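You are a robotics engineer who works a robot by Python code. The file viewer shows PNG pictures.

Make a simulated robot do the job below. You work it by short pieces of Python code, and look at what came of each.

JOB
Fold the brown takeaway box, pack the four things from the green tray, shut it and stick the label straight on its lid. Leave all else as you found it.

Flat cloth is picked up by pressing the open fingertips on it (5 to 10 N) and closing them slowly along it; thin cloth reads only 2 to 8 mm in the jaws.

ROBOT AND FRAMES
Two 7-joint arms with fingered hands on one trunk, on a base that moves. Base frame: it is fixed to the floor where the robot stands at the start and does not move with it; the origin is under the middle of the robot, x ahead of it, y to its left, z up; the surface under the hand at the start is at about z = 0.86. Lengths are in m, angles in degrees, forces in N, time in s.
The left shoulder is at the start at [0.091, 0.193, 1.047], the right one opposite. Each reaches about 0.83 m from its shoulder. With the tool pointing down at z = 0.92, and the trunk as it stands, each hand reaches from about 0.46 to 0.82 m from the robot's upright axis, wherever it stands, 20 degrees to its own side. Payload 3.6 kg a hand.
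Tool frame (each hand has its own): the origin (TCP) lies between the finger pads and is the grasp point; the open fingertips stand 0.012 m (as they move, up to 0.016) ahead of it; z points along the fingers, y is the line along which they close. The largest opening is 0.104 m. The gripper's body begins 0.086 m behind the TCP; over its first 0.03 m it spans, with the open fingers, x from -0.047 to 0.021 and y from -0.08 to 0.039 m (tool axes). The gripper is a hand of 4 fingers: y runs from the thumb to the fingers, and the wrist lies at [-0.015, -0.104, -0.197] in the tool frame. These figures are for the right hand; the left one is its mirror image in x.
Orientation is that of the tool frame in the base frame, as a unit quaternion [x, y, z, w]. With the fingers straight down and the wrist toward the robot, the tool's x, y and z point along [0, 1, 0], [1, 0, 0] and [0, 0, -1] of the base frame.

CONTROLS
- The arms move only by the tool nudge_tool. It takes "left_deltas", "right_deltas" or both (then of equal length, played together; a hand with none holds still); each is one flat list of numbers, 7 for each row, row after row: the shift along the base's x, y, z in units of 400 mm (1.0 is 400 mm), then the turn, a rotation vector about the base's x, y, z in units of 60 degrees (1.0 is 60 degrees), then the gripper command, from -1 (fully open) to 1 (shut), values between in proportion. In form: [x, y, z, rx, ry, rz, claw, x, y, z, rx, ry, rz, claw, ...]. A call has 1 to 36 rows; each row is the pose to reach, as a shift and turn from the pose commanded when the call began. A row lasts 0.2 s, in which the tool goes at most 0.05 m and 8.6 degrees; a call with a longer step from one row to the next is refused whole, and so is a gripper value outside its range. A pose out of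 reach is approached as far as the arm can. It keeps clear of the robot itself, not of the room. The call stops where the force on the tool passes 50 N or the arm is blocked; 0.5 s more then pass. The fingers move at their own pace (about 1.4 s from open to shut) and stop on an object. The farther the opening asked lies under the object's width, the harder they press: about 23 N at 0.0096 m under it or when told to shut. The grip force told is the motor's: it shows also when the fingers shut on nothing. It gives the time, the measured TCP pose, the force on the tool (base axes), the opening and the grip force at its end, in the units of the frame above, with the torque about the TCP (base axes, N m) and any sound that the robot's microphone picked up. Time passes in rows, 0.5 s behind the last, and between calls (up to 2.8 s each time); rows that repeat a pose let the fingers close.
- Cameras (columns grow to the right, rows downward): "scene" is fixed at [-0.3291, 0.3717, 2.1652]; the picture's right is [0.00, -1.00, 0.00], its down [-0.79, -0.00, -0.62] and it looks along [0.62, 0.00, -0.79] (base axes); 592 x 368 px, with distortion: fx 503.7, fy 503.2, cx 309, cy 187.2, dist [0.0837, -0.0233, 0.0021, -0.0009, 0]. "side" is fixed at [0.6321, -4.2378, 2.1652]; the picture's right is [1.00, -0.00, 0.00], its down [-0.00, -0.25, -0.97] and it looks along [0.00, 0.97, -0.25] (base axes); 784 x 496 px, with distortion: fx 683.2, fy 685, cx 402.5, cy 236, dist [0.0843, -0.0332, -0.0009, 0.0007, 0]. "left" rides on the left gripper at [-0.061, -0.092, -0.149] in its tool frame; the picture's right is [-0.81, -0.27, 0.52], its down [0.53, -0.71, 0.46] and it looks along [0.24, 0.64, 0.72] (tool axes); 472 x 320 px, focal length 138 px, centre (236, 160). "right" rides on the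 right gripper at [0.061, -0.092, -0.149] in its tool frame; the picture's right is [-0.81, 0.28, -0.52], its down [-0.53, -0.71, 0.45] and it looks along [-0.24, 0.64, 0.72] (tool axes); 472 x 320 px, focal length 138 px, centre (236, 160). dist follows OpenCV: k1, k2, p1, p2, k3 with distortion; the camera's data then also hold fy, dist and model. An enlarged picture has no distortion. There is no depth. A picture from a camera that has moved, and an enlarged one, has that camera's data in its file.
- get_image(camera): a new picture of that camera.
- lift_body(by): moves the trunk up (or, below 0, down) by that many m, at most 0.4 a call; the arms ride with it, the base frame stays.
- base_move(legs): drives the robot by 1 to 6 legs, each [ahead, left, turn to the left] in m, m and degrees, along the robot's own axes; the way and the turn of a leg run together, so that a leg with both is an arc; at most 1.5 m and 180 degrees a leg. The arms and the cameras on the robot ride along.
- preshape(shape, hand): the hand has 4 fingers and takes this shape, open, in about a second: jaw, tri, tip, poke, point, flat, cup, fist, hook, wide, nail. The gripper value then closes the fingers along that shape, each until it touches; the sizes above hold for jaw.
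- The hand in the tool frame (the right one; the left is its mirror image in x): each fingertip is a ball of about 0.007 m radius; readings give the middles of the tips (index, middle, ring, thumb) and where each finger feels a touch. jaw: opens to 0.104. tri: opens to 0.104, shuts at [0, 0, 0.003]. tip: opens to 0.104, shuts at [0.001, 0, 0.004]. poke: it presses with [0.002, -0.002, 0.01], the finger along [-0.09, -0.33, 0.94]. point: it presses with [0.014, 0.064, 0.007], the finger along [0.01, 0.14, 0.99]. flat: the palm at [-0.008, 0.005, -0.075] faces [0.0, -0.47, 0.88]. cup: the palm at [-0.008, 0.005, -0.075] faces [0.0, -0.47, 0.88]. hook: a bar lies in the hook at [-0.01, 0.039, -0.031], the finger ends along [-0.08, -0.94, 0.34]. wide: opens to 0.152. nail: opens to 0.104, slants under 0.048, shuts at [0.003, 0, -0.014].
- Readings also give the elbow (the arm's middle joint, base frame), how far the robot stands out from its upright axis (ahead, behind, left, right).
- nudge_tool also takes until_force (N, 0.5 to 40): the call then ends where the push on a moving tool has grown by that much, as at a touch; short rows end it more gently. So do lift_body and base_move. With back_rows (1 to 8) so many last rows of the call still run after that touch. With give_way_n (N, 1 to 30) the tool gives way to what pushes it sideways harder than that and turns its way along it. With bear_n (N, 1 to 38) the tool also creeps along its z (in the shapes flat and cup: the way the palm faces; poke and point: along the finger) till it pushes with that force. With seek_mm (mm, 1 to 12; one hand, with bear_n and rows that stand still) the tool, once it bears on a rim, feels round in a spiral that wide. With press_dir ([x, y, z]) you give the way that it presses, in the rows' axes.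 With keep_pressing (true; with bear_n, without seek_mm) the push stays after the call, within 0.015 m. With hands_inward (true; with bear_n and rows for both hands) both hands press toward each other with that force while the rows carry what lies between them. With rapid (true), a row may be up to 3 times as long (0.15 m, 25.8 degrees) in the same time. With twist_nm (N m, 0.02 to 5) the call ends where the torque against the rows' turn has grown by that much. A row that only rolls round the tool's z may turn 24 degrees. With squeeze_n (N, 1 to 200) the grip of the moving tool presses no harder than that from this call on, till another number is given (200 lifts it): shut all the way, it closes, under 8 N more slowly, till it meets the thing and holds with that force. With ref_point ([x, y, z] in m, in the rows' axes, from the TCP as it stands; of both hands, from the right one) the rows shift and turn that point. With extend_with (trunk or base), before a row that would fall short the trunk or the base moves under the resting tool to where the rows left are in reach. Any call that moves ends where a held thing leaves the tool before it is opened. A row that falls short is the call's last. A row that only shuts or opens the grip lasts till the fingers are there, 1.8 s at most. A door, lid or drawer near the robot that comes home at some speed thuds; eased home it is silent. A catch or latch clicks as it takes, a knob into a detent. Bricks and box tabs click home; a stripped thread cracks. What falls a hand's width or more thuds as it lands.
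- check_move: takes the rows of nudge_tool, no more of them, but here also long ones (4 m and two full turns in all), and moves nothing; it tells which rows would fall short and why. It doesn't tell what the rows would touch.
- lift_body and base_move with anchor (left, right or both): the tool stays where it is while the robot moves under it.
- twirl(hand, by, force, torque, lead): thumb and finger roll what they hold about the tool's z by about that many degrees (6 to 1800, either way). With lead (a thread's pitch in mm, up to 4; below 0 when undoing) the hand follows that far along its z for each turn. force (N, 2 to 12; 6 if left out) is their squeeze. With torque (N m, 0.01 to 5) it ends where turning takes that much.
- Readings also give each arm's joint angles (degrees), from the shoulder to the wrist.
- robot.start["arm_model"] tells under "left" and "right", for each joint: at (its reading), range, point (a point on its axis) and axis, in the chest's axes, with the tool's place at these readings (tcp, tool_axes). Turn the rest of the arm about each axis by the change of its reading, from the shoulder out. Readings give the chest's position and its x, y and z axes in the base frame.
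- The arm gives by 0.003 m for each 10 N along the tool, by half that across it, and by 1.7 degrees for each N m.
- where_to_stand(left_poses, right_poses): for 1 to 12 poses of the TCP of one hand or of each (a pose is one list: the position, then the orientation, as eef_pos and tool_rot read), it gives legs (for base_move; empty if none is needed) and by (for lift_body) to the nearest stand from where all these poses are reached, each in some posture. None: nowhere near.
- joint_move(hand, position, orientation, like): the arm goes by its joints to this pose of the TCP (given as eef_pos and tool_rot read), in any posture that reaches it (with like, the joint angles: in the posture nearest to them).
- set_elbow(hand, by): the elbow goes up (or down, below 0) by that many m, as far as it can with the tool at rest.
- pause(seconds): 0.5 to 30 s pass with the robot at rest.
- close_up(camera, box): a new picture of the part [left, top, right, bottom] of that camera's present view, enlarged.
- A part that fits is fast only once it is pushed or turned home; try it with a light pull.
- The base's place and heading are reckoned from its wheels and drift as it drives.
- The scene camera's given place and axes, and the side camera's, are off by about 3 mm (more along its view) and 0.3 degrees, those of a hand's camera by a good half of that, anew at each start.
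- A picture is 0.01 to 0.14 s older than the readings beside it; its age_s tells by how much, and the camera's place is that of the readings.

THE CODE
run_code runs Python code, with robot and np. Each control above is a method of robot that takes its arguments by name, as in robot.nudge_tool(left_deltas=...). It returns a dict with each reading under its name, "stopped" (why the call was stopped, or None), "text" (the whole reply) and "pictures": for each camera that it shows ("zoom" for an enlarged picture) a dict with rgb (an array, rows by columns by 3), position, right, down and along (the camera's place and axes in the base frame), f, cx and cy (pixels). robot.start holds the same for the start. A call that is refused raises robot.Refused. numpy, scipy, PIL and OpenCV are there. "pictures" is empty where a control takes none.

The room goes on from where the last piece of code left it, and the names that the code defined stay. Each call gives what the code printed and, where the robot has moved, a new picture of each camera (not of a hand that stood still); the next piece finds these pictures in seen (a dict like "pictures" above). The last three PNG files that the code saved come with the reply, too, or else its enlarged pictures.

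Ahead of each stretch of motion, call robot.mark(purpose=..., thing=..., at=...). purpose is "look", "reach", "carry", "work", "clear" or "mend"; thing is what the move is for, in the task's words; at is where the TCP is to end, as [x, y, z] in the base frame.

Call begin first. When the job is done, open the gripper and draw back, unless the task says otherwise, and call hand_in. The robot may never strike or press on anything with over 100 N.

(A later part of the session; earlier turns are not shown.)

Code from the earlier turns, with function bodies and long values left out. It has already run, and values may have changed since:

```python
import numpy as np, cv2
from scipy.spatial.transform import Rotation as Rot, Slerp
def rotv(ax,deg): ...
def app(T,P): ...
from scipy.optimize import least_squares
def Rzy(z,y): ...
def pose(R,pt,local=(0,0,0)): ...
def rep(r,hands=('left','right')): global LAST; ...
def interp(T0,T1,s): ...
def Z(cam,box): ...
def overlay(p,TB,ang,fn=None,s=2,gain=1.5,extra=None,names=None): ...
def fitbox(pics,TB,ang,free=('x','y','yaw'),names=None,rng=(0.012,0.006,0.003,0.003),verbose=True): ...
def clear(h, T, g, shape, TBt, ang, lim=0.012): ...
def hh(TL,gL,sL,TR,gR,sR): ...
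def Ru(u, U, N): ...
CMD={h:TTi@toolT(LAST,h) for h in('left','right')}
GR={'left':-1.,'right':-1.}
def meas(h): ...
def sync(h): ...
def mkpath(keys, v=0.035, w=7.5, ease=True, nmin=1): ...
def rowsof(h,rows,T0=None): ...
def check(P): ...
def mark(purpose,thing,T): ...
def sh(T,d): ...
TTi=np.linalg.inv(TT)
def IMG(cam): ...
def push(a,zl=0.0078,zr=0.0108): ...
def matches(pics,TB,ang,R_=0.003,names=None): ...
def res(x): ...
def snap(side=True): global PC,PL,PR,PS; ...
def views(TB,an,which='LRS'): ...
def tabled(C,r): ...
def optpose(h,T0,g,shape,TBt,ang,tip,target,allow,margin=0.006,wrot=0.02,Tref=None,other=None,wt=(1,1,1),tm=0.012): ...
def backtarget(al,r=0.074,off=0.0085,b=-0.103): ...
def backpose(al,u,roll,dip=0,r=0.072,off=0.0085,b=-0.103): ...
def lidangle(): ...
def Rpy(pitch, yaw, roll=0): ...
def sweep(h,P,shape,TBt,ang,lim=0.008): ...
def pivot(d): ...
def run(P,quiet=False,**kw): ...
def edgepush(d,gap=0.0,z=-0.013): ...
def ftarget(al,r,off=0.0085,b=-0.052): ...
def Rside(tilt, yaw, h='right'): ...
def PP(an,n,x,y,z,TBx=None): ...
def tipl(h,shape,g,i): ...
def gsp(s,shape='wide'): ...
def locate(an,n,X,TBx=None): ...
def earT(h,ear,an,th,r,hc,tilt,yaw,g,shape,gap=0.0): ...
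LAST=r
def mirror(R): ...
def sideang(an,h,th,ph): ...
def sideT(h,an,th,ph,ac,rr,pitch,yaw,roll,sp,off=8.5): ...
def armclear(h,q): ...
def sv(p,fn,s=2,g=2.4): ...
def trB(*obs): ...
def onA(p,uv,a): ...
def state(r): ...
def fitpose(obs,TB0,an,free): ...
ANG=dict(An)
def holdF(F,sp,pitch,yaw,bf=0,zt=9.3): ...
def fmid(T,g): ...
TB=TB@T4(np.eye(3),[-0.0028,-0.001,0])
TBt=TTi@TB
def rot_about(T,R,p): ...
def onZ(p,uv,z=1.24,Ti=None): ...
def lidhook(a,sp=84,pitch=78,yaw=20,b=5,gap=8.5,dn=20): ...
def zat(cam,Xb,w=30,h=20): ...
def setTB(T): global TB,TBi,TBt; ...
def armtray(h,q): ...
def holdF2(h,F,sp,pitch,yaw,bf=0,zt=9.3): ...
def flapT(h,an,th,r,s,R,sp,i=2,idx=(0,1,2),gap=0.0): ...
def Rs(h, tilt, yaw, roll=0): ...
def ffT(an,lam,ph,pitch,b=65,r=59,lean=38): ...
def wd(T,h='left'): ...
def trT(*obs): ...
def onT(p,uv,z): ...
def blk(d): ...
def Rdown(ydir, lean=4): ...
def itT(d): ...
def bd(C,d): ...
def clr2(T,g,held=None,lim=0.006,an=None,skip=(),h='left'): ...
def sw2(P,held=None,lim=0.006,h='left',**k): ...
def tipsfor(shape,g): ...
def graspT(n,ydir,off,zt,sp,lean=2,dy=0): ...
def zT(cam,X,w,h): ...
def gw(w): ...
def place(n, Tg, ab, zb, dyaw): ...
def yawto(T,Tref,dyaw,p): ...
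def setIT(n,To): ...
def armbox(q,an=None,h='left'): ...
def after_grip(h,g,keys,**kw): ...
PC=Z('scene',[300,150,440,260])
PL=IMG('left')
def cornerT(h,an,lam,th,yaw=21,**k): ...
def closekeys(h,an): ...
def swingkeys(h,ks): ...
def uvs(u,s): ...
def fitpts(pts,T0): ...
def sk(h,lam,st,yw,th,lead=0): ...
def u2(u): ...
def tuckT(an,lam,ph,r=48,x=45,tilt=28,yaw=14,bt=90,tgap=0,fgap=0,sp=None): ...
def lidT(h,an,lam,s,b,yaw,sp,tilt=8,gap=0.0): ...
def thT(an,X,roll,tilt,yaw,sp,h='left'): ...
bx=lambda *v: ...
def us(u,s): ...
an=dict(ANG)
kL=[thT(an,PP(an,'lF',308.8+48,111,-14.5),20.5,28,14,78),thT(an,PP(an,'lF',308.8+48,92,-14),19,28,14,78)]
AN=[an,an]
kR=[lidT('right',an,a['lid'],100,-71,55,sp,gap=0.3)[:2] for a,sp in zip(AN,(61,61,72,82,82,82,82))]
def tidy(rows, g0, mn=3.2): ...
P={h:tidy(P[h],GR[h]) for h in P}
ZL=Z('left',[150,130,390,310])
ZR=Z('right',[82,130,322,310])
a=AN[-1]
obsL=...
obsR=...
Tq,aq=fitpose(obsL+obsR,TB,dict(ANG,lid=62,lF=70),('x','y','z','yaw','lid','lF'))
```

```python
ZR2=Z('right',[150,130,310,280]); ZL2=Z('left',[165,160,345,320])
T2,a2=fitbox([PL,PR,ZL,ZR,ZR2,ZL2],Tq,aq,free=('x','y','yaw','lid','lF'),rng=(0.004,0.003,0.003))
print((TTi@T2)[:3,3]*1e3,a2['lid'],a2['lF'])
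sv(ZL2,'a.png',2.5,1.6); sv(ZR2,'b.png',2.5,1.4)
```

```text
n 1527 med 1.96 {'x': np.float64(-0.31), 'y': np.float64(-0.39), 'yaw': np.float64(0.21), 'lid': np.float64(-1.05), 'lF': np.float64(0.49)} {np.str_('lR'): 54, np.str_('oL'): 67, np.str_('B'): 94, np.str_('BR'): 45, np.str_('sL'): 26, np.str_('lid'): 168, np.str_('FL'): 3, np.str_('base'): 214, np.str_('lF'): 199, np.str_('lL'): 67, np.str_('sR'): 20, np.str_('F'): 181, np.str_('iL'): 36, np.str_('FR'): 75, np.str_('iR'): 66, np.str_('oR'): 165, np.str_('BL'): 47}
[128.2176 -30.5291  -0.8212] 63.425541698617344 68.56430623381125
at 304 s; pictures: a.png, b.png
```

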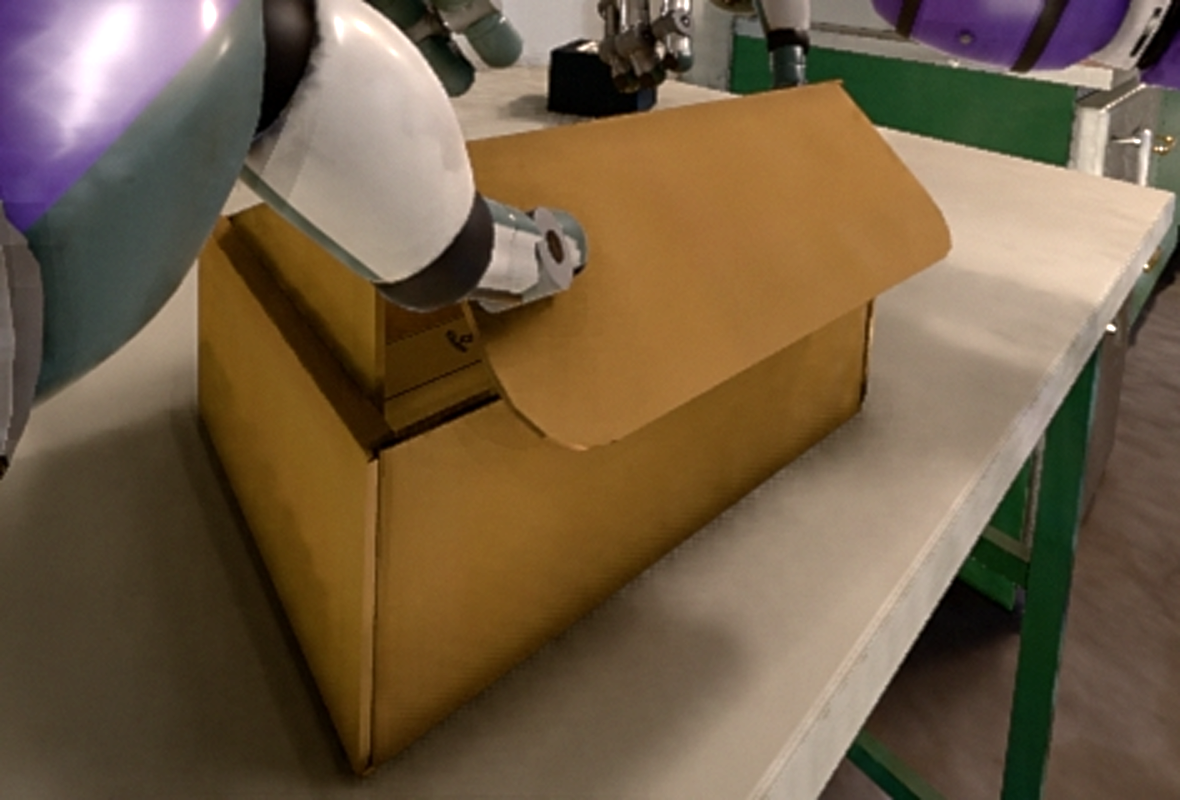

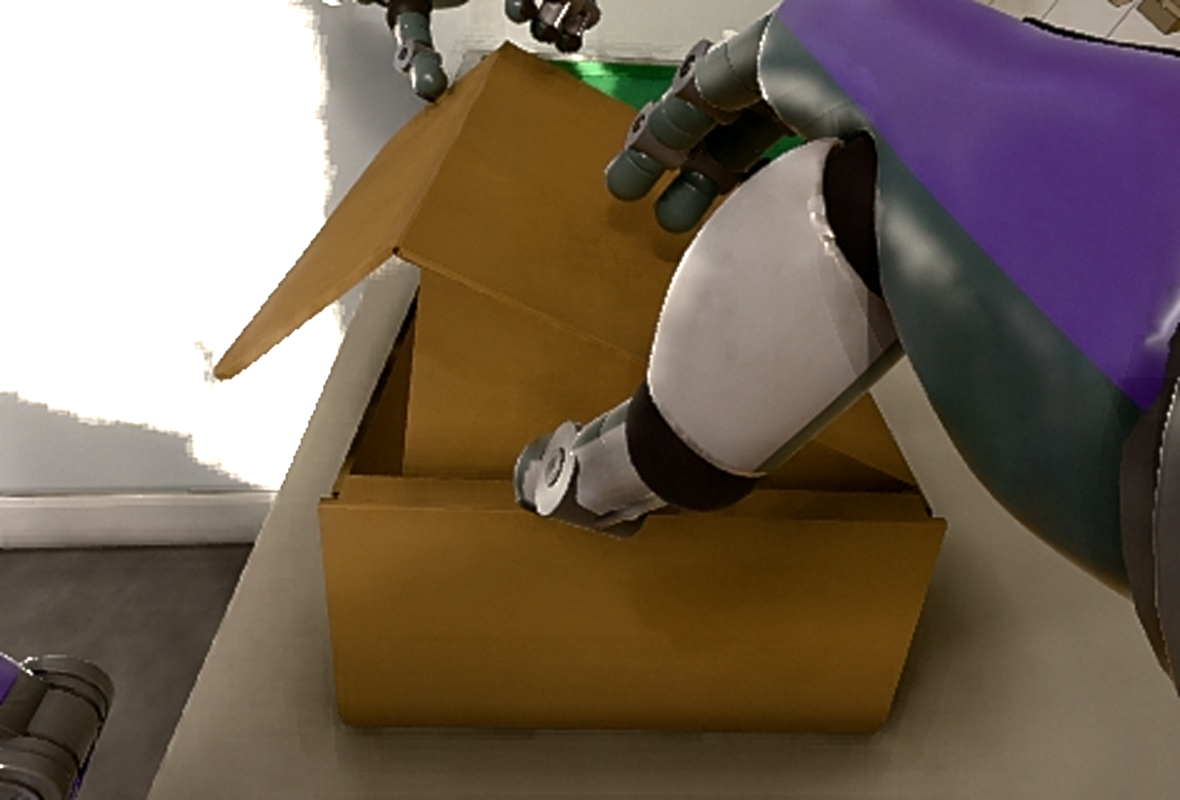

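```python
obsL=[(ZL2,'base',(-78.4,121.3,82.4),us((367,461),2.5)),(ZL2,'base',(-78.4,121.3,0),us((358,774),2.5)),(ZL2,'base',(78.4,121.3,0),us((199,412),2.5)),(ZL2,'base',(-78.4,-121.3,0),us((866,405),2.5)),(ZL2,'lid',(308.8,-110.2,-1.2),us((840,80),2.5)),(ZL2,'lF',[(384.2,-80,-1.2),(384.2,80,-1.2)],us((760,357),2.5)),(ZL2,'lF',[(320,105.2,0),(360,105.2,0)],us((480,340),2.5))]
obsR=[(ZR2,'base',(78.4,-121.3,82.4),us((946,519),2.5)),(ZR2,'base',(78.4,-121.3,0),us((884,730),2.5)),(ZR2,'base',(-78.4,-121.3,82.4),us((320,500),2.5)),(ZR2,'base',(-78.4,-121.3,0),us((341,725),2.5)),(ZR2,'lid',(308.8,110.2,-1.2),us((507,40),2.5)),(ZR2,'lid',(308.8,-110.2,-1.2),us((399,252),2.5)),(ZR2,'lF',(384.2,-88,0),us((219,377),2.5)),(ZR2,'lid',(158.5,-110.2,-1.2),us((915,482),2.5))]
Tq,aq=fitpose(obsL+obsR,Tq,aq,('x','y','z','yaw','lid','lF','B'))
setTB(Tq); ANG.update(lid=aq['lid'],lF=aq['lF'],B=aq['B']); an=dict(ANG)
print(locate(an,'lF',app(meas('left'),np.array(LAST['left_fingertips'][3]))).round(1))
def backT(an,bi,z,sp,gap,lean=10,gam=5):
    g=gsp(sp,'jaw'); R=rotv((0,1,0),lean)@rotv((1,0,0),gam)@Rzy((0,0,-1),(0,1,0))
    d=R@(tipl('right','jaw',g,0)-tipl('right','jaw',g,3)); R=rotv((0,0,1),np.degrees(np.arctan2(d[0],d[1])))@R
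    return pose(TBt[:3,:3]@R,PP(an,'B',76.9+z,bi,-8.3-gap),tipl('right','jaw',g,0)),g
T,g=backT(an,66,66,100,1)
print((T[:3,3]*1e3).round(),T[:3,:3].round(2),clear('right',T,g,'jaw',TBt,an,0.015),wd(T,'right'),hh(meas('left'),GR['left'],'jaw',T,g,'jaw'))
T1,g1=backT(an,45,105,100,9)
Tm=interp(CMD['right'],T1,0.5); Tm=sh(Tm,(0.0,0,0.018))
kR=[(Tm,gsp(92,'jaw')),(T1,g1),backT(an,62,80,100,6),(T,g)]
P=mkpath({'right':kR},v=[0.03,0.03,0.015,0.006],w=7); P={'right':tidy(P['right'],GR['right'])}
sweep('right',P,'jaw',TBt,an,0.012); print([hh(meas('left'),GR['left'],'jaw',T,g,'jaw') for T,g in P['right']]); check(P)
```

```text
{'lid': np.float64(63.5), 'lF': np.float64(69.0), 'B': np.float64(91.1)} pos [129.6 -28.6  -0.3] rot [ 0.    0.   -3.46] res [ 1.5 -1.3  1.   1.3 -0.3 -2.9 -1.6  1.4  0.1 -0.7 -0.8  0.1 -0.4  0.2 -1.4 -0.4  0.5  0.5  0.2 -0.4 -0.9  1.4  0.2 -0.4  1.1 -1.4  0.1  1.2]
[341.9  81.3 -10.1]
[219. -18.  64.] [[-0.98  0.12 -0.16]
 [ 0.1   0.99  0.1 ]
 [ 0.17  0.09 -0.98]] B:tht+1 B:tip0+1 B:mid+2 B:thm+2 lid:mid+2 lid:thm+2 lid:tip0+4 lid:tht+8 545.3319366745143 109(mid,prox)
  row 1 lR:tht-2 lid:tht-2
  row 2 lid:tht+9
  row 6 B:tht+7 lid:tht+7 B:tip0+10 lid:tip0+10
  row 7 B:tht+6 B:tip0+6 lid:tip0+6 lid:tht+7 B:thm+9 lid:thm+9
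  row 8 B:tht+4 B:tip0+4 B:thm+5 lid:thm+5 lid:tip0+5 B:mid+7 lid:mid+7 lid:tht+7
  row 9 B:tht+2 B:tip0+2 B:mid+3 B:thm+3 lid:mid+3 lid:thm+3 lid:tip0+4 lid:tht+8
  row 10 B:tht+1 B:tip0+1 B:mid+2 B:thm+2 lid:mid+2 lid:thm+2 lid:tip0+4 lid:tht+8
['123(tip0,tip0)', '111(tip0,tip0)', '105(tip1,tip0)', '106(tip2,mid)', '113(tip2,mid)', '114(mid,prox)', '112(mid,prox)', '111(mid,prox)', '111(mid,prox)', '110(mid,prox)', '109(mid,prox)']
11 rows: ['every row is in reach']
at 304 s; pictures: scene, side
```

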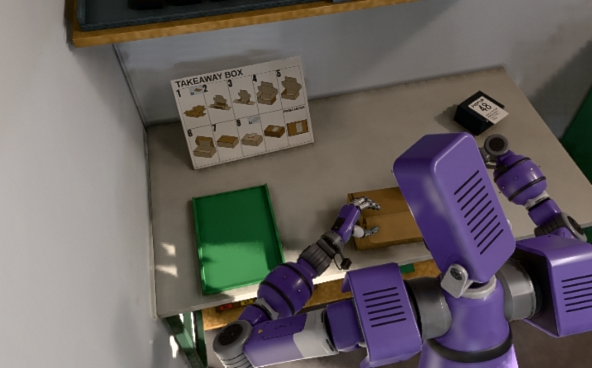

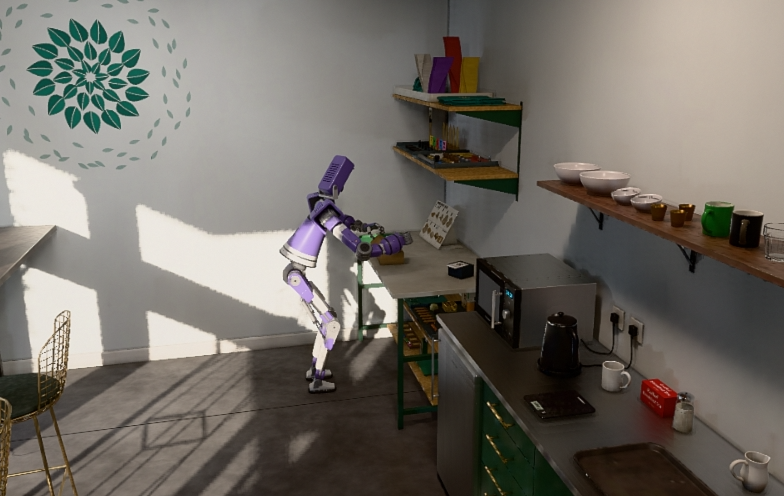

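```python
T,g=backT(an,66,66,100,1,lean=14); T1,g1=backT(an,48,108,100,10,lean=14)
Ta=sh(interp(CMD['right'],T1,0.2),(0,-0.008,0.024)); Tm=sh(interp(CMD['right'],T1,0.6),(0.0,0,0.028))
kR=[(Ta,gsp(86,'jaw')),(Tm,gsp(94,'jaw')),(T1,g1),backT(an,62,80,100,6,lean=14),(T,g)]
P=mkpath({'right':kR},v=[0.025,0.032,0.03,0.015,0.006],w=7); P={'right':tidy(P['right'],GR['right'])}
sweep('right',P,'jaw',TBt,an,0.012); check(P)
mark('mend','back wall of the box (hold it)',T)
r=run(P)
snap()
ZL=Z('left',[150,130,390,310]); 
overlay(ZL,TB,an,'a.png',s=2.2); overlay(PR,TB,an,'b.png',s=2.5); overlay(PS,TB,an,'c.png',s=1.7);
```

```text
row 7 B:tht+8 lid:tht+8 B:tip0+9 lid:tip0+9
  row 8 B:tht+6 B:tip0+6 lid:tip0+6 lid:tht+7 B:thm+10 lid:thm+10
  row 9 B:tht+4 B:tip0+4 lid:tip0+5 B:thm+6 lid:thm+6 B:mid+8 lid:mid+8 lid:tht+8
  row 10 B:tht+2 B:tip0+2 B:mid+4 B:thm+4 lid:mid+4 lid:thm+4 lid:tip0+5 lid:tht+9
  row 11 B:tht+1 B:tip0+1 B:mid+3 B:thm+3 lid:mid+3 lid:thm+4 lid:tip0+4 lid:tht+9
12 rows: ['every row is in reach']
t 306.3 stopped: None
right T-pos [221.4 -17.8  65.9] F [ 3.2 -0.8  2.1] w 0.0854 gf 0.0 q [89.9, 14.0, -51.0, 52.2, 92.3, -83.8, -52.1] elb [  -1. -250.  224.]
  | left_touch: [-, -, -, [0.0061, -0.0315, 0.0104]]
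  | right_touch: [[0.0097, 0.0502, 0.0048], -, -, [0.0069, -0.0509, 0.0057]]
  | right joints allow a turn about the tool's z of: [170.0, -20.0]
  err right [2.4 0.6 2.2] [-0.1 -0.2 -0.1]
at 306 s; pictures: scene, right, side, a.png, b.png, c.png
```

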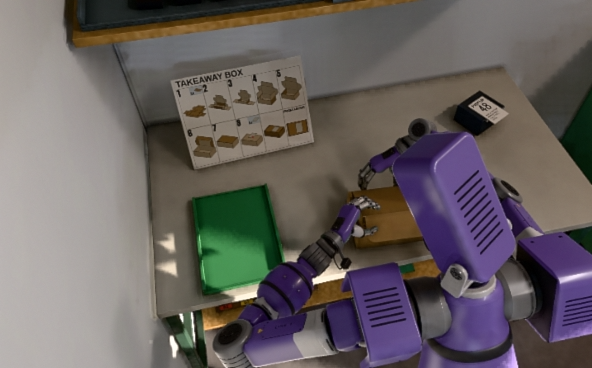

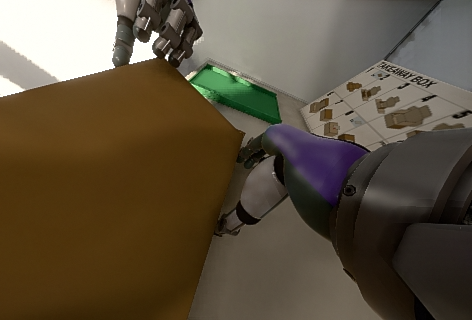

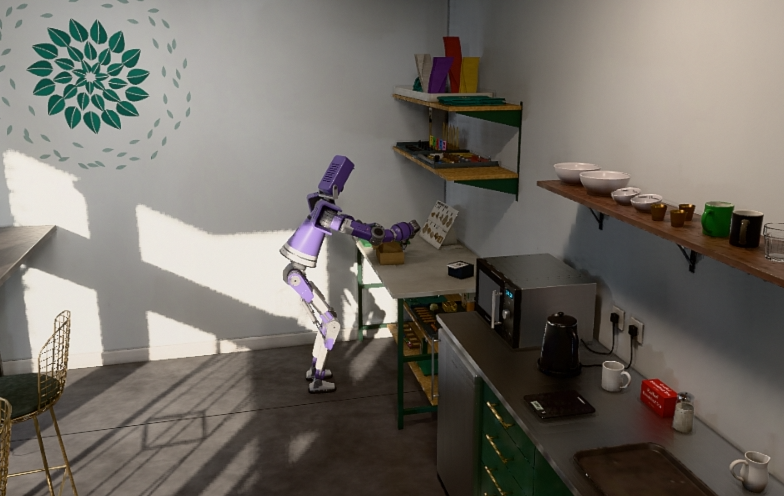

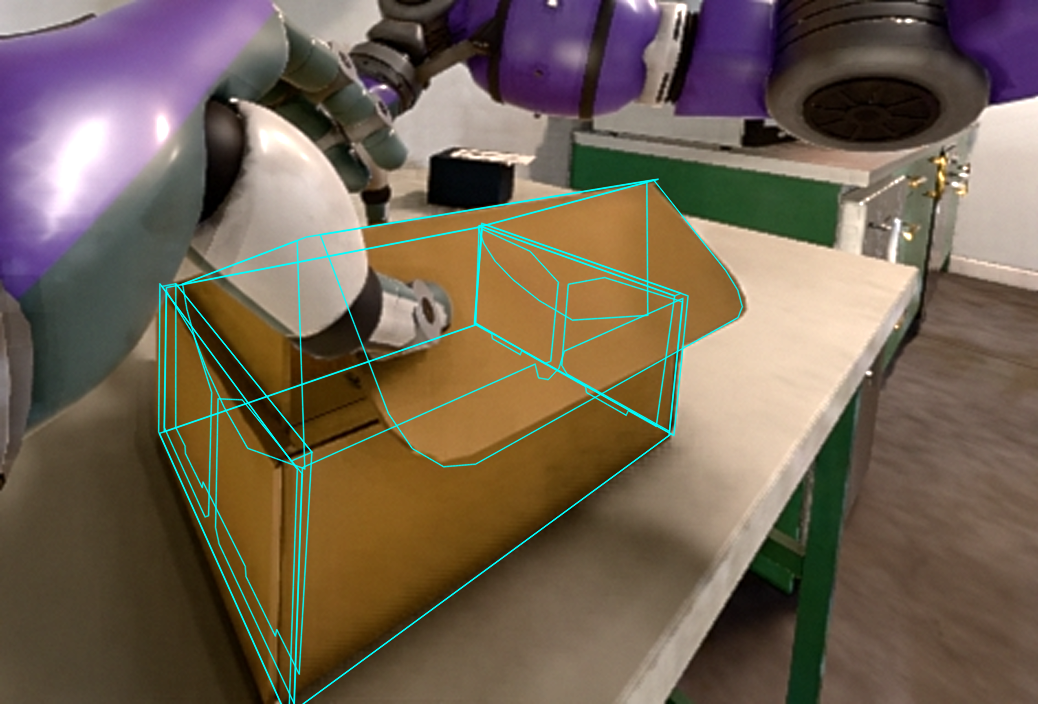

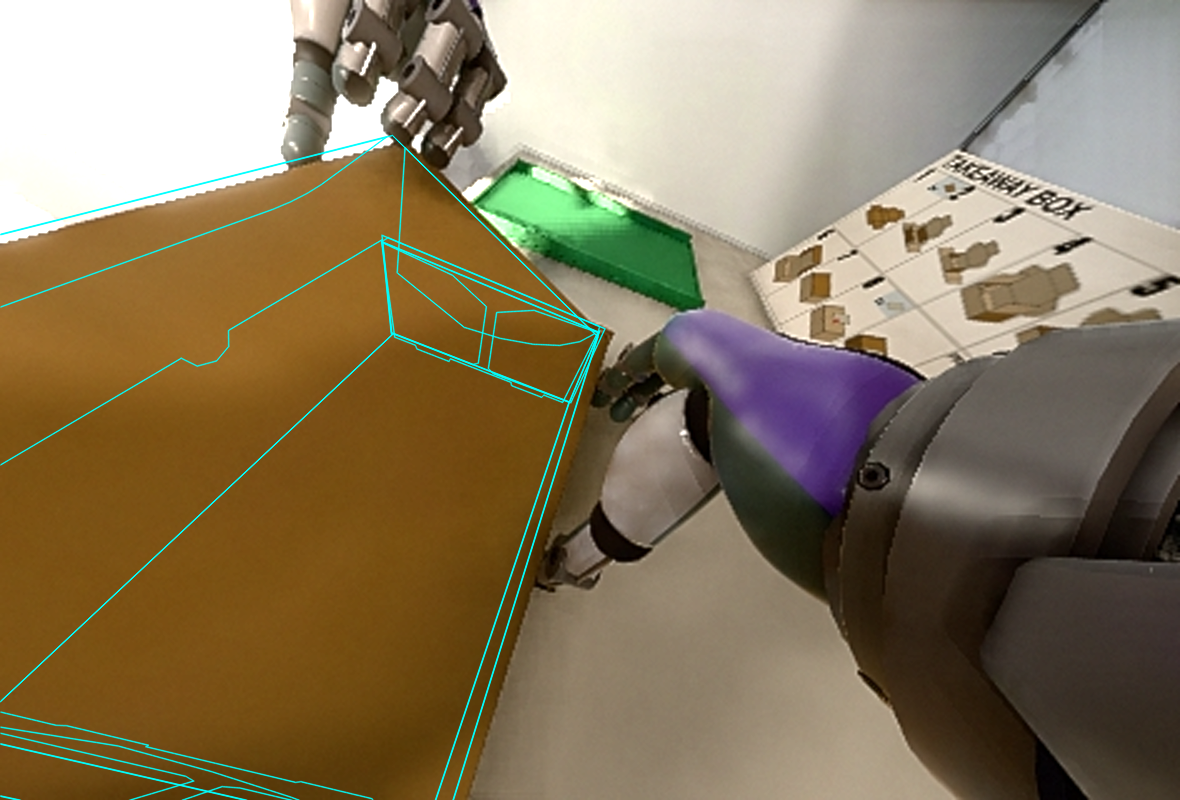

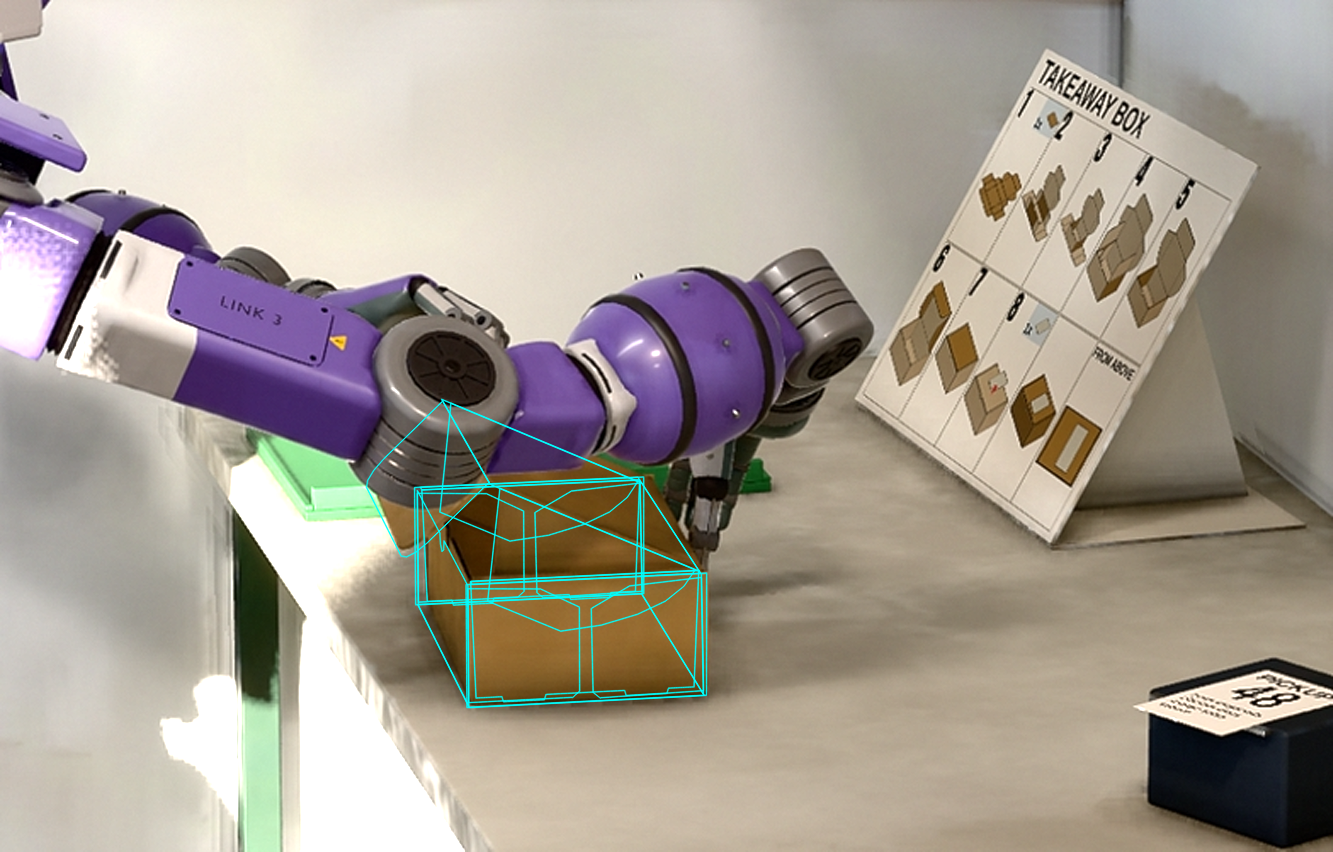

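```python
ZL2=Z('left',[165,160,345,320]); sv(ZL2,'a.png',2.5,1.6); sv(PR,'b.png',2.5,1.6)
print(LAST['left_wrist_force'],LAST['left_fingertips'],LAST['left_gripper_force'],LAST['left_grip_width'],(meas('left')[:3,3]*1e3).round(1))
```

```text
[-1.5, 0.2, 0.8] [[-0.0064, 0.0284, 0.004], [0.0109, 0.0288, 0.0046], [0.0275, 0.0297, -0.0003], [0.0003, -0.0295, 0.0027]] 0.1 0.0438 [ 64.5  55.6 150.9]
at 306 s; pictures: a.png, b.png
```

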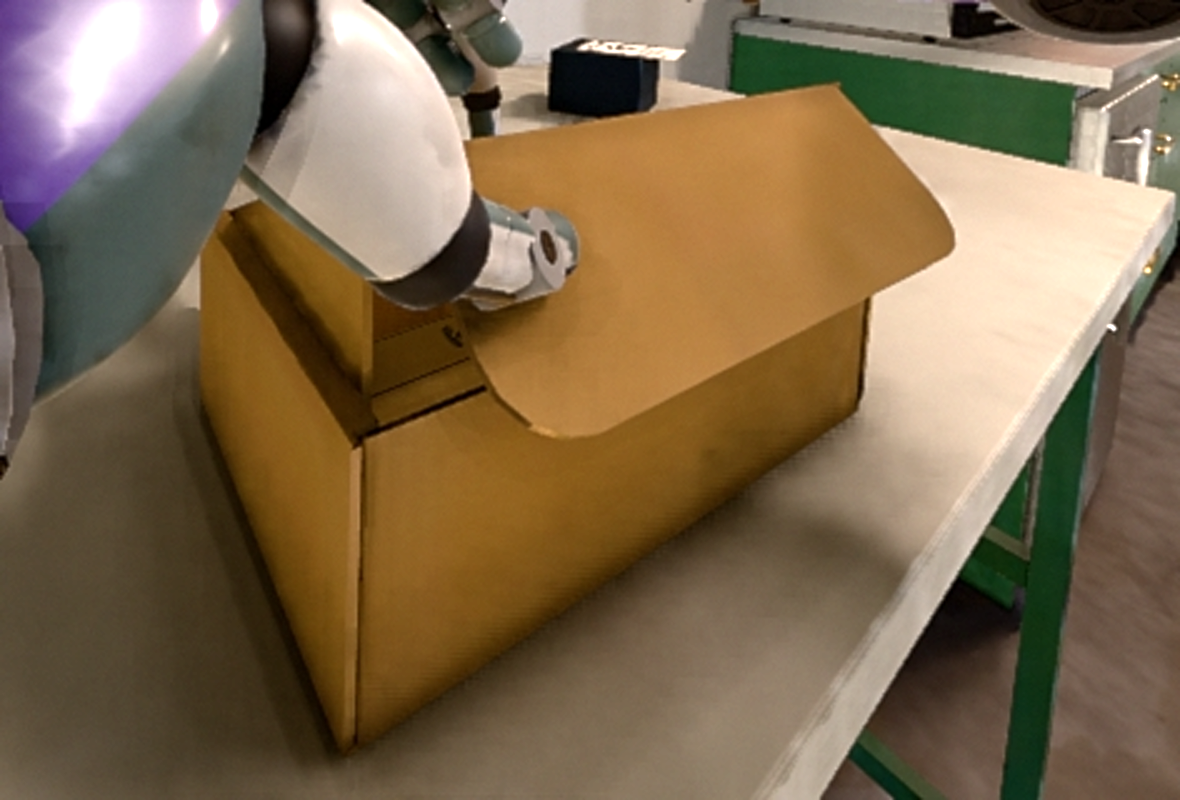

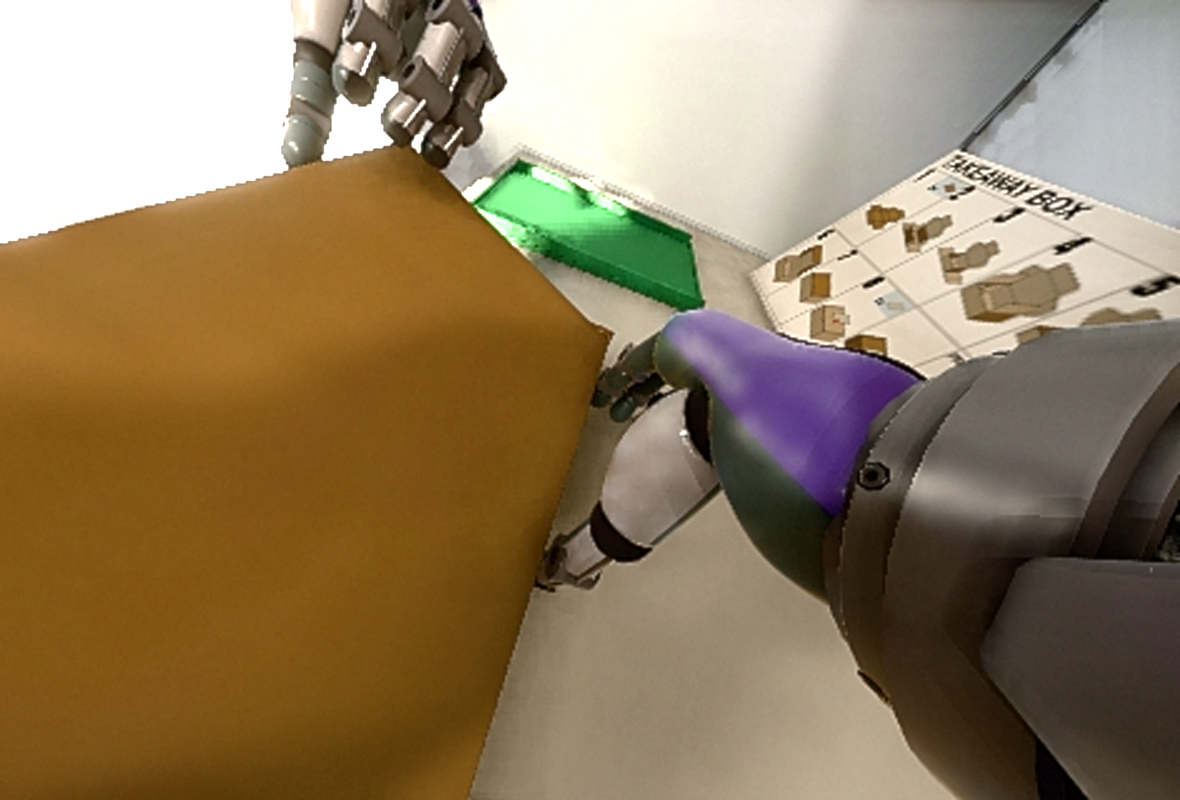

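```python
obsL=[(ZL2,'base',(-78.4,121.3,82.4),us((350,447),2.5)),(ZL2,'base',(-78.4,121.3,0),us((341,752),2.5)),(ZL2,'base',(78.4,121.3,0),us((201,402),2.5)),(ZL2,'base',(-78.4,-121.3,0),us((863,405),2.5)),(ZL2,'lid',(308.8,-110.2,-1.2),us((838,83),2.5)),(ZL2,'lF',[(384.2,-80,-1.2),(384.2,80,-1.2)],us((760,352),2.5)),(ZL2,'lF',[(320,105.2,0),(360,105.2,0)],us((468,340),2.5))]
obsR=[(PR,'base',(78.4,121.3,82.4),us((613,332),2.5)),(PR,'lid',(308.8,110.2,-1.2),us((402,144),2.5)),(PR,'lid',[(308.8,110,-1.2),(308.8,-110,-1.2)],us((20,240),2.5)),(PR,'B',[(158.5,110,-1.2),(158.5,-110,-1.2)],us((480,760),2.5))]
Tq,aq=fitpose(obsL+obsR,Tq,aq,('x','y','z','yaw','lid','lF','B'))
setTB(Tq); ANG.update(lid=aq['lid'],lF=aq['lF'],B=aq['B']); an=dict(ANG)
print(locate(an,'lF',app(meas('left'),np.array(LAST['left_fingertips'][3]))).round(1), locate(an,'B',app(meas('right'),np.array(LAST['right_fingertips']))).round(1))
Rb=TBt[:3,:3].T@CMD['left'][:3,:3]
sol=least_squares(lambda v:Rot.from_matrix((rotv((0,1,0),-v[0])@Rside(v[1],-v[2],'left')).T@Rb).as_rotvec(),[40,28,14]).x; print('roll,tilt,yaw',sol.round(1),(CMD['left'][:3,3]*1e3).round(1))
for lam,ph in [(63,68),(60,78),(57,88),(55,100),(55,113),(62,113),(70,110)]:
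    T,g,a,v,L=tuckT(an,lam,ph,r=35,bt=81,sp=58.8,fgap=4,yaw=10,tgap=1)
    print(lam,ph,v.round(1),(T[:3,3]*1e3).round(),L.round().tolist(),'\n    ',clear('left',T,g,'jaw',TBt,a,0.010),int(wd(T)),(app(np.linalg.inv(TBt),PP(a,'lF',384.2,0,0))*1e3).round())
```

```text
{'lid': np.float64(64.8), 'lF': np.float64(62.3), 'B': np.float64(90.8)} pos [132.7 -28.1  -0.8] rot [ 0.    0.   -4.69] res [ 1.2 -1.1  1.1  1.8 -0.6 -2.9 -1.7  1.1  0.  -0.1 -0.6 -0.2 -0.9 -0.1  1.4 -0.5 -0.9  1.1]
[343.4  80.3 -11.8] [[145.1  67.7  -7.8]
 [141.1  66.8 -23.7]
 [139.4  67.  -40.1]
 [136.3 -32.5  -8.8]]
roll,tilt,yaw [40.6 32.6  8.8] [ 67.3  55.5 150. ]
63 68 [103.1  75. ] [ 39.  58. 159.] [[371.0, 67.0, -12.0], [360.0, 75.0, -23.0], [351.0, 86.0, -33.0]] 
     lF:tht+1 lF:thm+5 391 [-116.    0.   97.]
60 78 [95.1 75. ] [ 49.  58. 163.] [[361.0, 67.0, -12.0], [350.0, 75.0, -22.0], [340.0, 86.0, -31.0]] 
     lF:tht+1 lF:thm+6 381 [-106.   -0.   98.]
57 88 [88.2 75. ] [ 60.  57. 166.] [[352.0, 67.0, -12.0], [340.0, 75.0, -21.0], [330.0, 86.0, -29.0]] 
     lF:tht+1 lF:thm+8 373 [-94.   0.  99.]
55 100 [83.6 75. ] [ 69.  56. 166.] [[343.0, 67.0, -12.0], [330.0, 75.0, -21.0], [320.0, 86.0, -28.0]] 
     lF:tht+1 lF:thm+8 372 [-80.  -0.  97.]
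55 113 [84. 75.] [ 76.  55. 162.] [[335.0, 67.0, -12.0], [322.0, 75.0, -21.0], [312.0, 86.0, -29.0]] 
     lF:tht+1 lF:thm+8 381 [-64.  -0.  92.]
62 113 [91. 75.] [ 67.  56. 144.] [[335.0, 67.0, -12.0], [322.0, 75.0, -21.0], [312.0, 86.0, -29.0]] 
     lF:tht+1 lF:thm+8 398 [-64.   0.  75.]
70 110 [98.6 75. ] [ 58.  57. 124.] [[337.0, 67.0, -12.0], [324.0, 75.0, -21.0], [313.0, 86.0, -28.0]] 
     TABLE:wrist-10 lF:tht+1 TRAY:wrist+3 F:thm+6 F:tht+6 lF:thm+9 420 [-66.  -0.  55.]
at 306 s; pictures: none, as the robot has not moved
```

```python
from scipy.optimize import brentq
def tuck2(an,lam,ph,r=35,bt=80.5,sp=58.8,fgap=4,tilt=32,yaw=9,off=10.5,rmin=5):
    a=dict(an,lid=lam,lF=ph); X=PP(a,'lF',308.8+r,bt,-off)
    def f(roll):
        T,g=thT(a,X,roll,tilt,yaw,sp); return locate(a,'lid',app(T,np.array([tipl('left','jaw',g,j) for j in range(3)])))[:,2].max()+8.3+fgap
    roll=brentq(f,-25,lam+12); T,g=thT(a,X,roll,tilt,yaw,sp); return T,g,a,roll
for lam,ph in [(63,68),(60,78),(57,88),(55,100),(55,113),(62,113),(70,110)]:
    T,g,a,roll=tuck2(an,lam,ph)
    print(lam,ph,round(roll,1),(T[:3,3]*1e3).round(),locate(a,'lid',app(T,np.array([tipl('left','jaw',g,j) for j in range(3)]))).round().tolist(),'\n    ',clear('left',T,g,'jaw',TBt,a,0.010),int(wd(T)))
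```

```text
63 68 32.9 [ 71.  56. 149.] [[306.0, 67.0, -23.0], [293.0, 76.0, -17.0], [281.0, 89.0, -12.0]] 
     lF:tht+3 lid:tip2+4 lid:tip1+9 305
60 78 34.1 [ 76.  55. 152.] [[305.0, 67.0, -21.0], [291.0, 76.0, -16.0], [279.0, 89.0, -12.0]] 
     lF:tht+3 lid:tip2+4 lid:tip1+8 308
57 88 34.3 [ 83.  55. 155.] [[302.0, 67.0, -20.0], [288.0, 76.0, -15.0], [276.0, 89.0, -12.0]] 
     lF:tht+3 lid:tip2+4 lid:tip1+7 lF:thm+10 312
55 100 34.5 [ 90.  54. 155.] [[296.0, 67.0, -19.0], [282.0, 76.0, -15.0], [270.0, 89.0, -12.0]] 
     lF:tht+3 lid:tip2+4 lid:tip1+7 lF:thm+9 318
55 113 34.5 [ 97.  54. 151.] [[288.0, 67.0, -19.0], [274.0, 76.0, -15.0], [262.0, 89.0, -12.0]] 
     lF:tht+2 lid:tip2+4 lF:thm+7 lid:tip1+7 326
62 113 41.5 [ 89.  54. 136.] [[288.0, 67.0, -19.0], [274.0, 76.0, -15.0], [262.0, 89.0, -12.0]] 
     lF:tht+3 lid:tip2+4 lF:thm+7 lid:tip1+7 333
70 110 49.7 [ 81.  55. 118.] [[290.0, 67.0, -19.0], [276.0, 76.0, -15.0], [264.0, 89.0, -12.0]] 
     lF:tht+2 lid:tip2+4 F:tht+6 lF:thm+7 lid:tip1+7 346
at 306 s; pictures: none, as the robot has not moved
```

```python
kL=[(tuck2(an,lam,ph)[0],GR['left']) for lam,ph in [(62,70),(59,79),(56.5,89),(55,100)]]
P=mkpath({'left':kL},v=0.004,w=2.5)
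mark('work','front flap of the lid',kL[-1][0])
r=run(P); rep(r,('right',))
snap(); a=dict(an,lid=55,lF=100)
ZL2=Z('left',[165,130,345,320]); 
overlay(ZL2,TB,a,'a.png',s=2.5); overlay(PR,TB,a,'b.png',s=2.5); overlay(PS,TB,a,'c.png',s=1.7);
```

```text
t 308.8 stopped: None
left T-pos [ 86.8  53.  155.1] F [-6.4  0.1  2.8] w 0.0449 gf 0.1 q [54.0, 67.8, -53.0, 127.9, 40.0, 0.3, 62.4] elb [-195.  471.  226.]
  | left_touch: [-, -, -, [0.004, -0.0335, 0.0121]]
  | right_touch: [[0.0107, 0.0508, 0.0065], -, -, [0.0067, -0.0508, 0.0051]]
  | left joints allow a turn about the tool's z of: [360.0, -140.0]
  err left [-3.1 -1.2 -0.3] [-0.2  0.5 -0.2]
t 308.8 stopped: None
right T-pos [221.3 -17.3  64.1] F [ 4.1 -0.2  1.1] w 0.0845 gf 0.0 q [89.8, 14.0, -51.0, 52.3, 92.2, -83.6, -51.9] elb [  -1. -251.  224.]
  | left_touch: [-, -, -, [0.004, -0.0335, 0.0121]]
  | right_touch: [[0.0107, 0.0508, 0.0065], -, -, [0.0067, -0.0508, 0.0051]]
  | left joints allow a turn about the tool's z of: [360.0, -140.0]
at 309 s; pictures: scene, left, side, a.png, b.png, c.png
```

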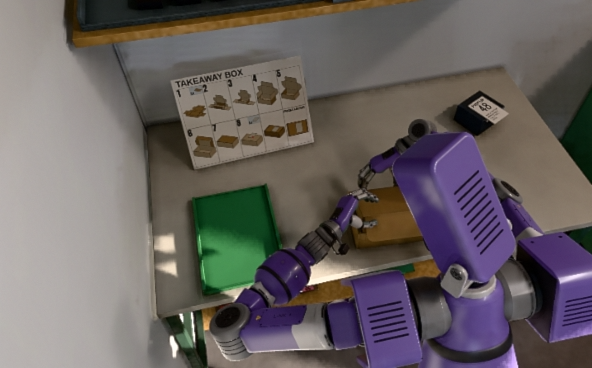

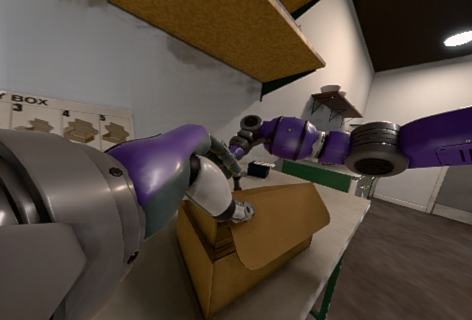

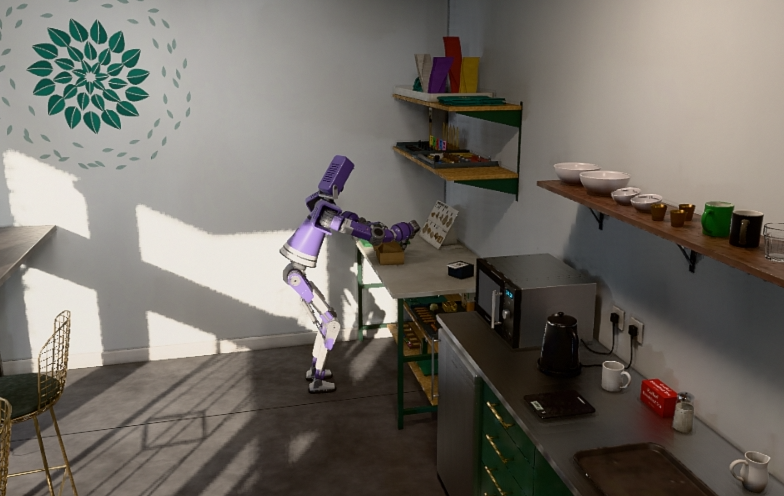

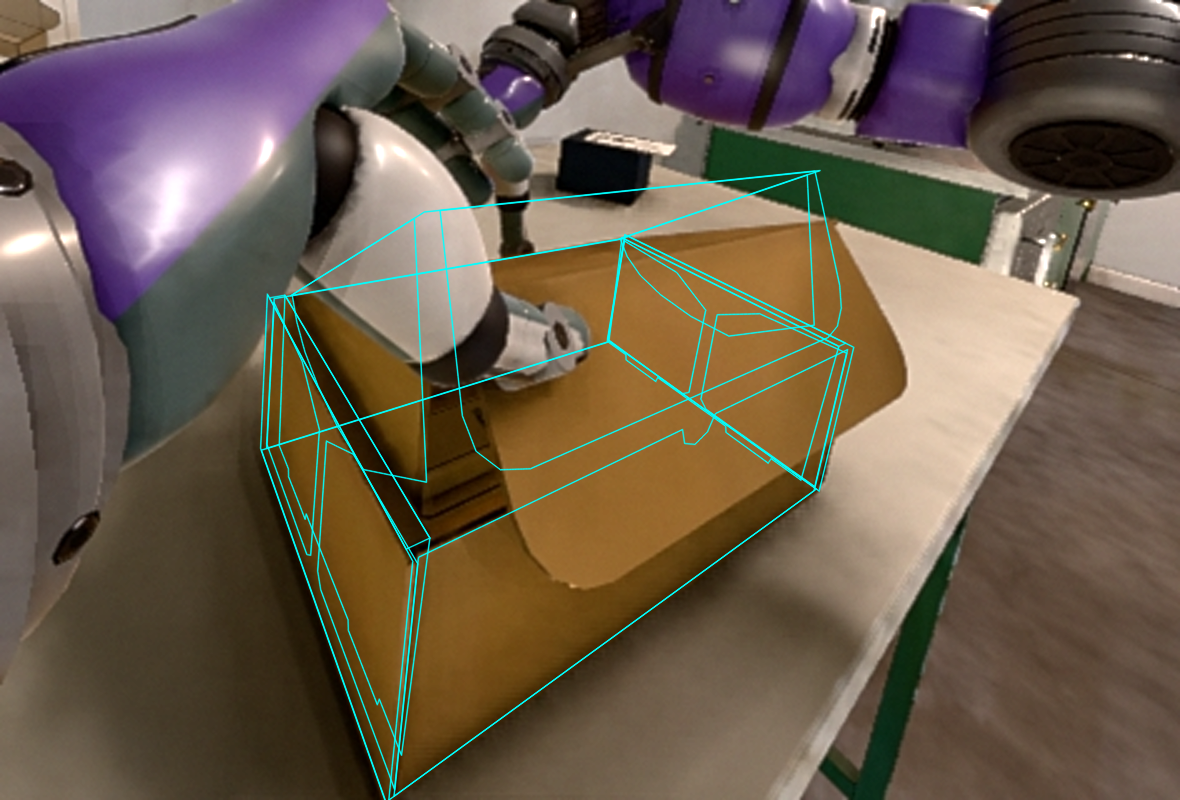

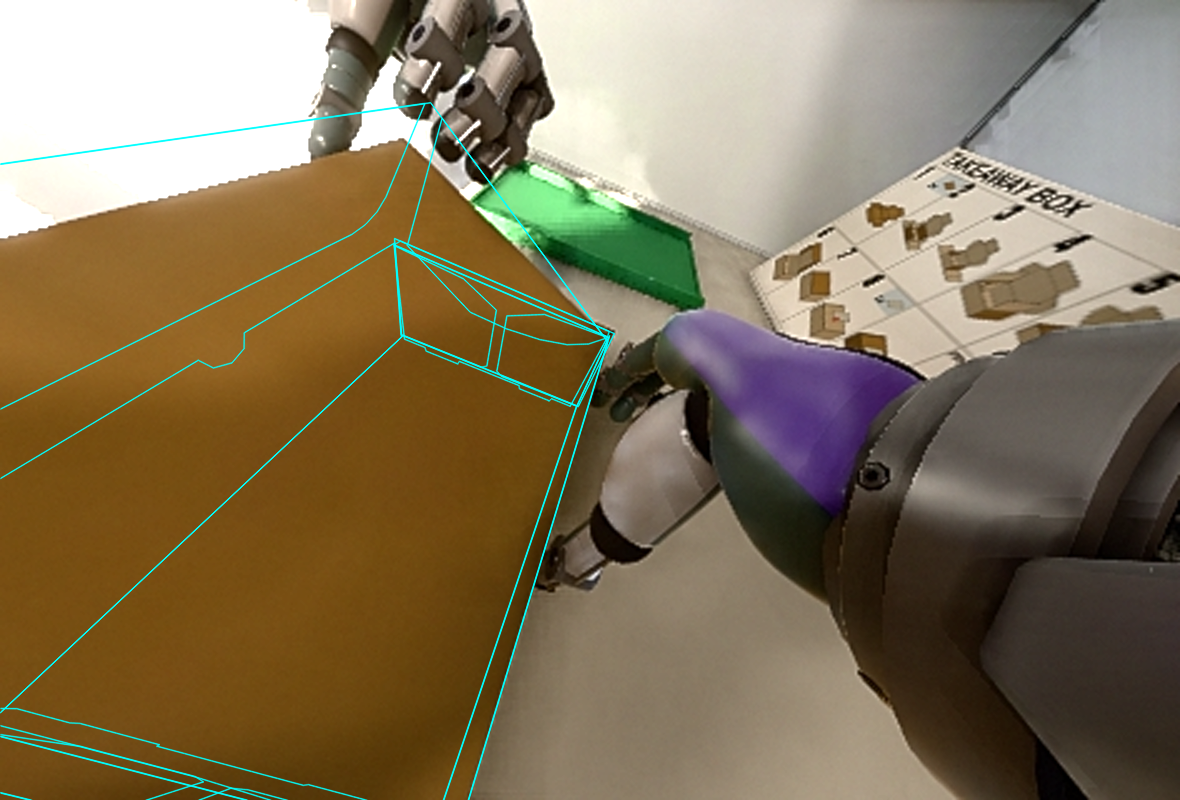

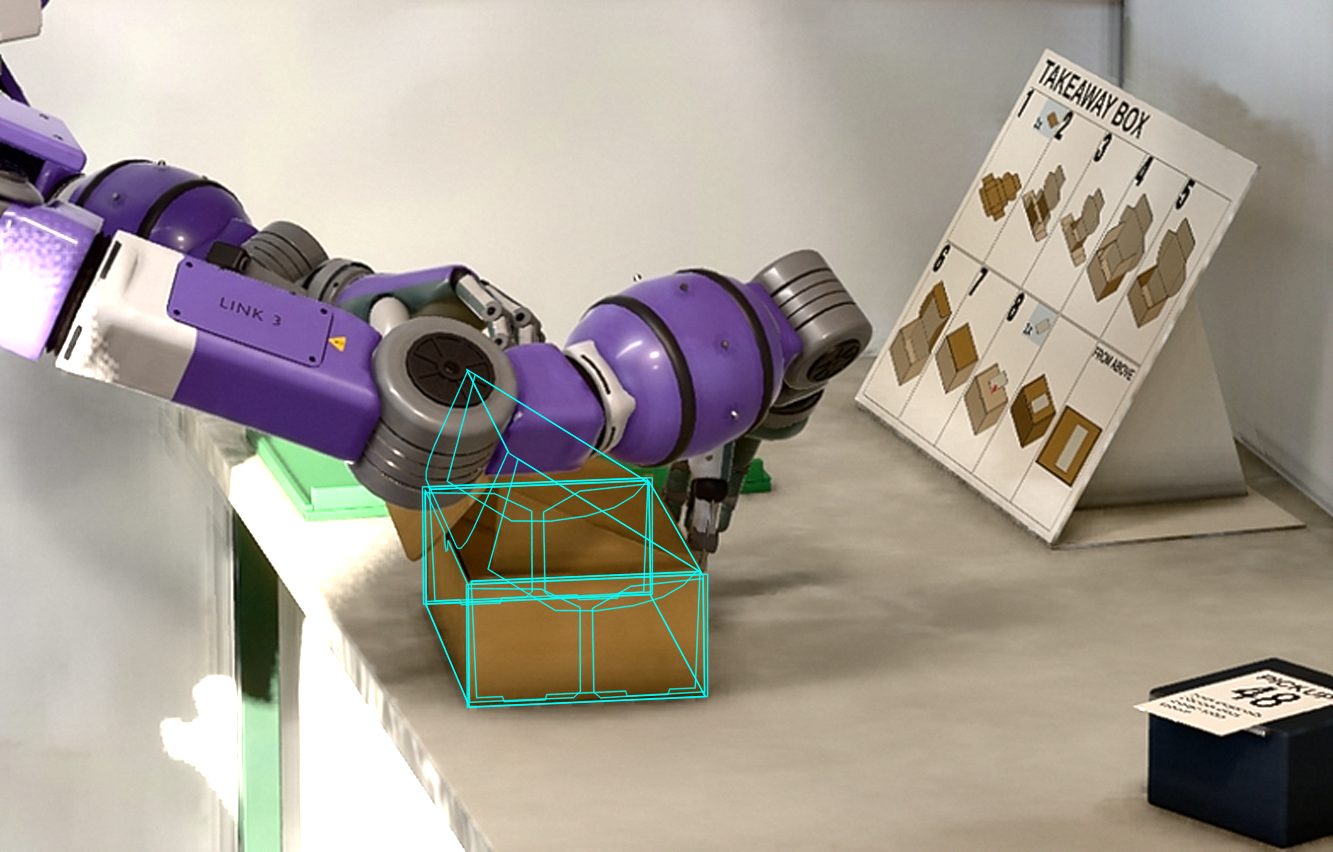

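```python
ZL3=Z('left',[175,170,335,320]); sv(ZL3,'a.png',2.5,1.6)
ZL4=Z('left',[200,185,270,235]); sv(ZL4,'b.png',2,1.6)
ZR3=Z('right',[95,35,215,115]); sv(ZR3,'c.png',2,1.6)
```

```text
at 309 s; pictures: a.png, b.png, c.png
```

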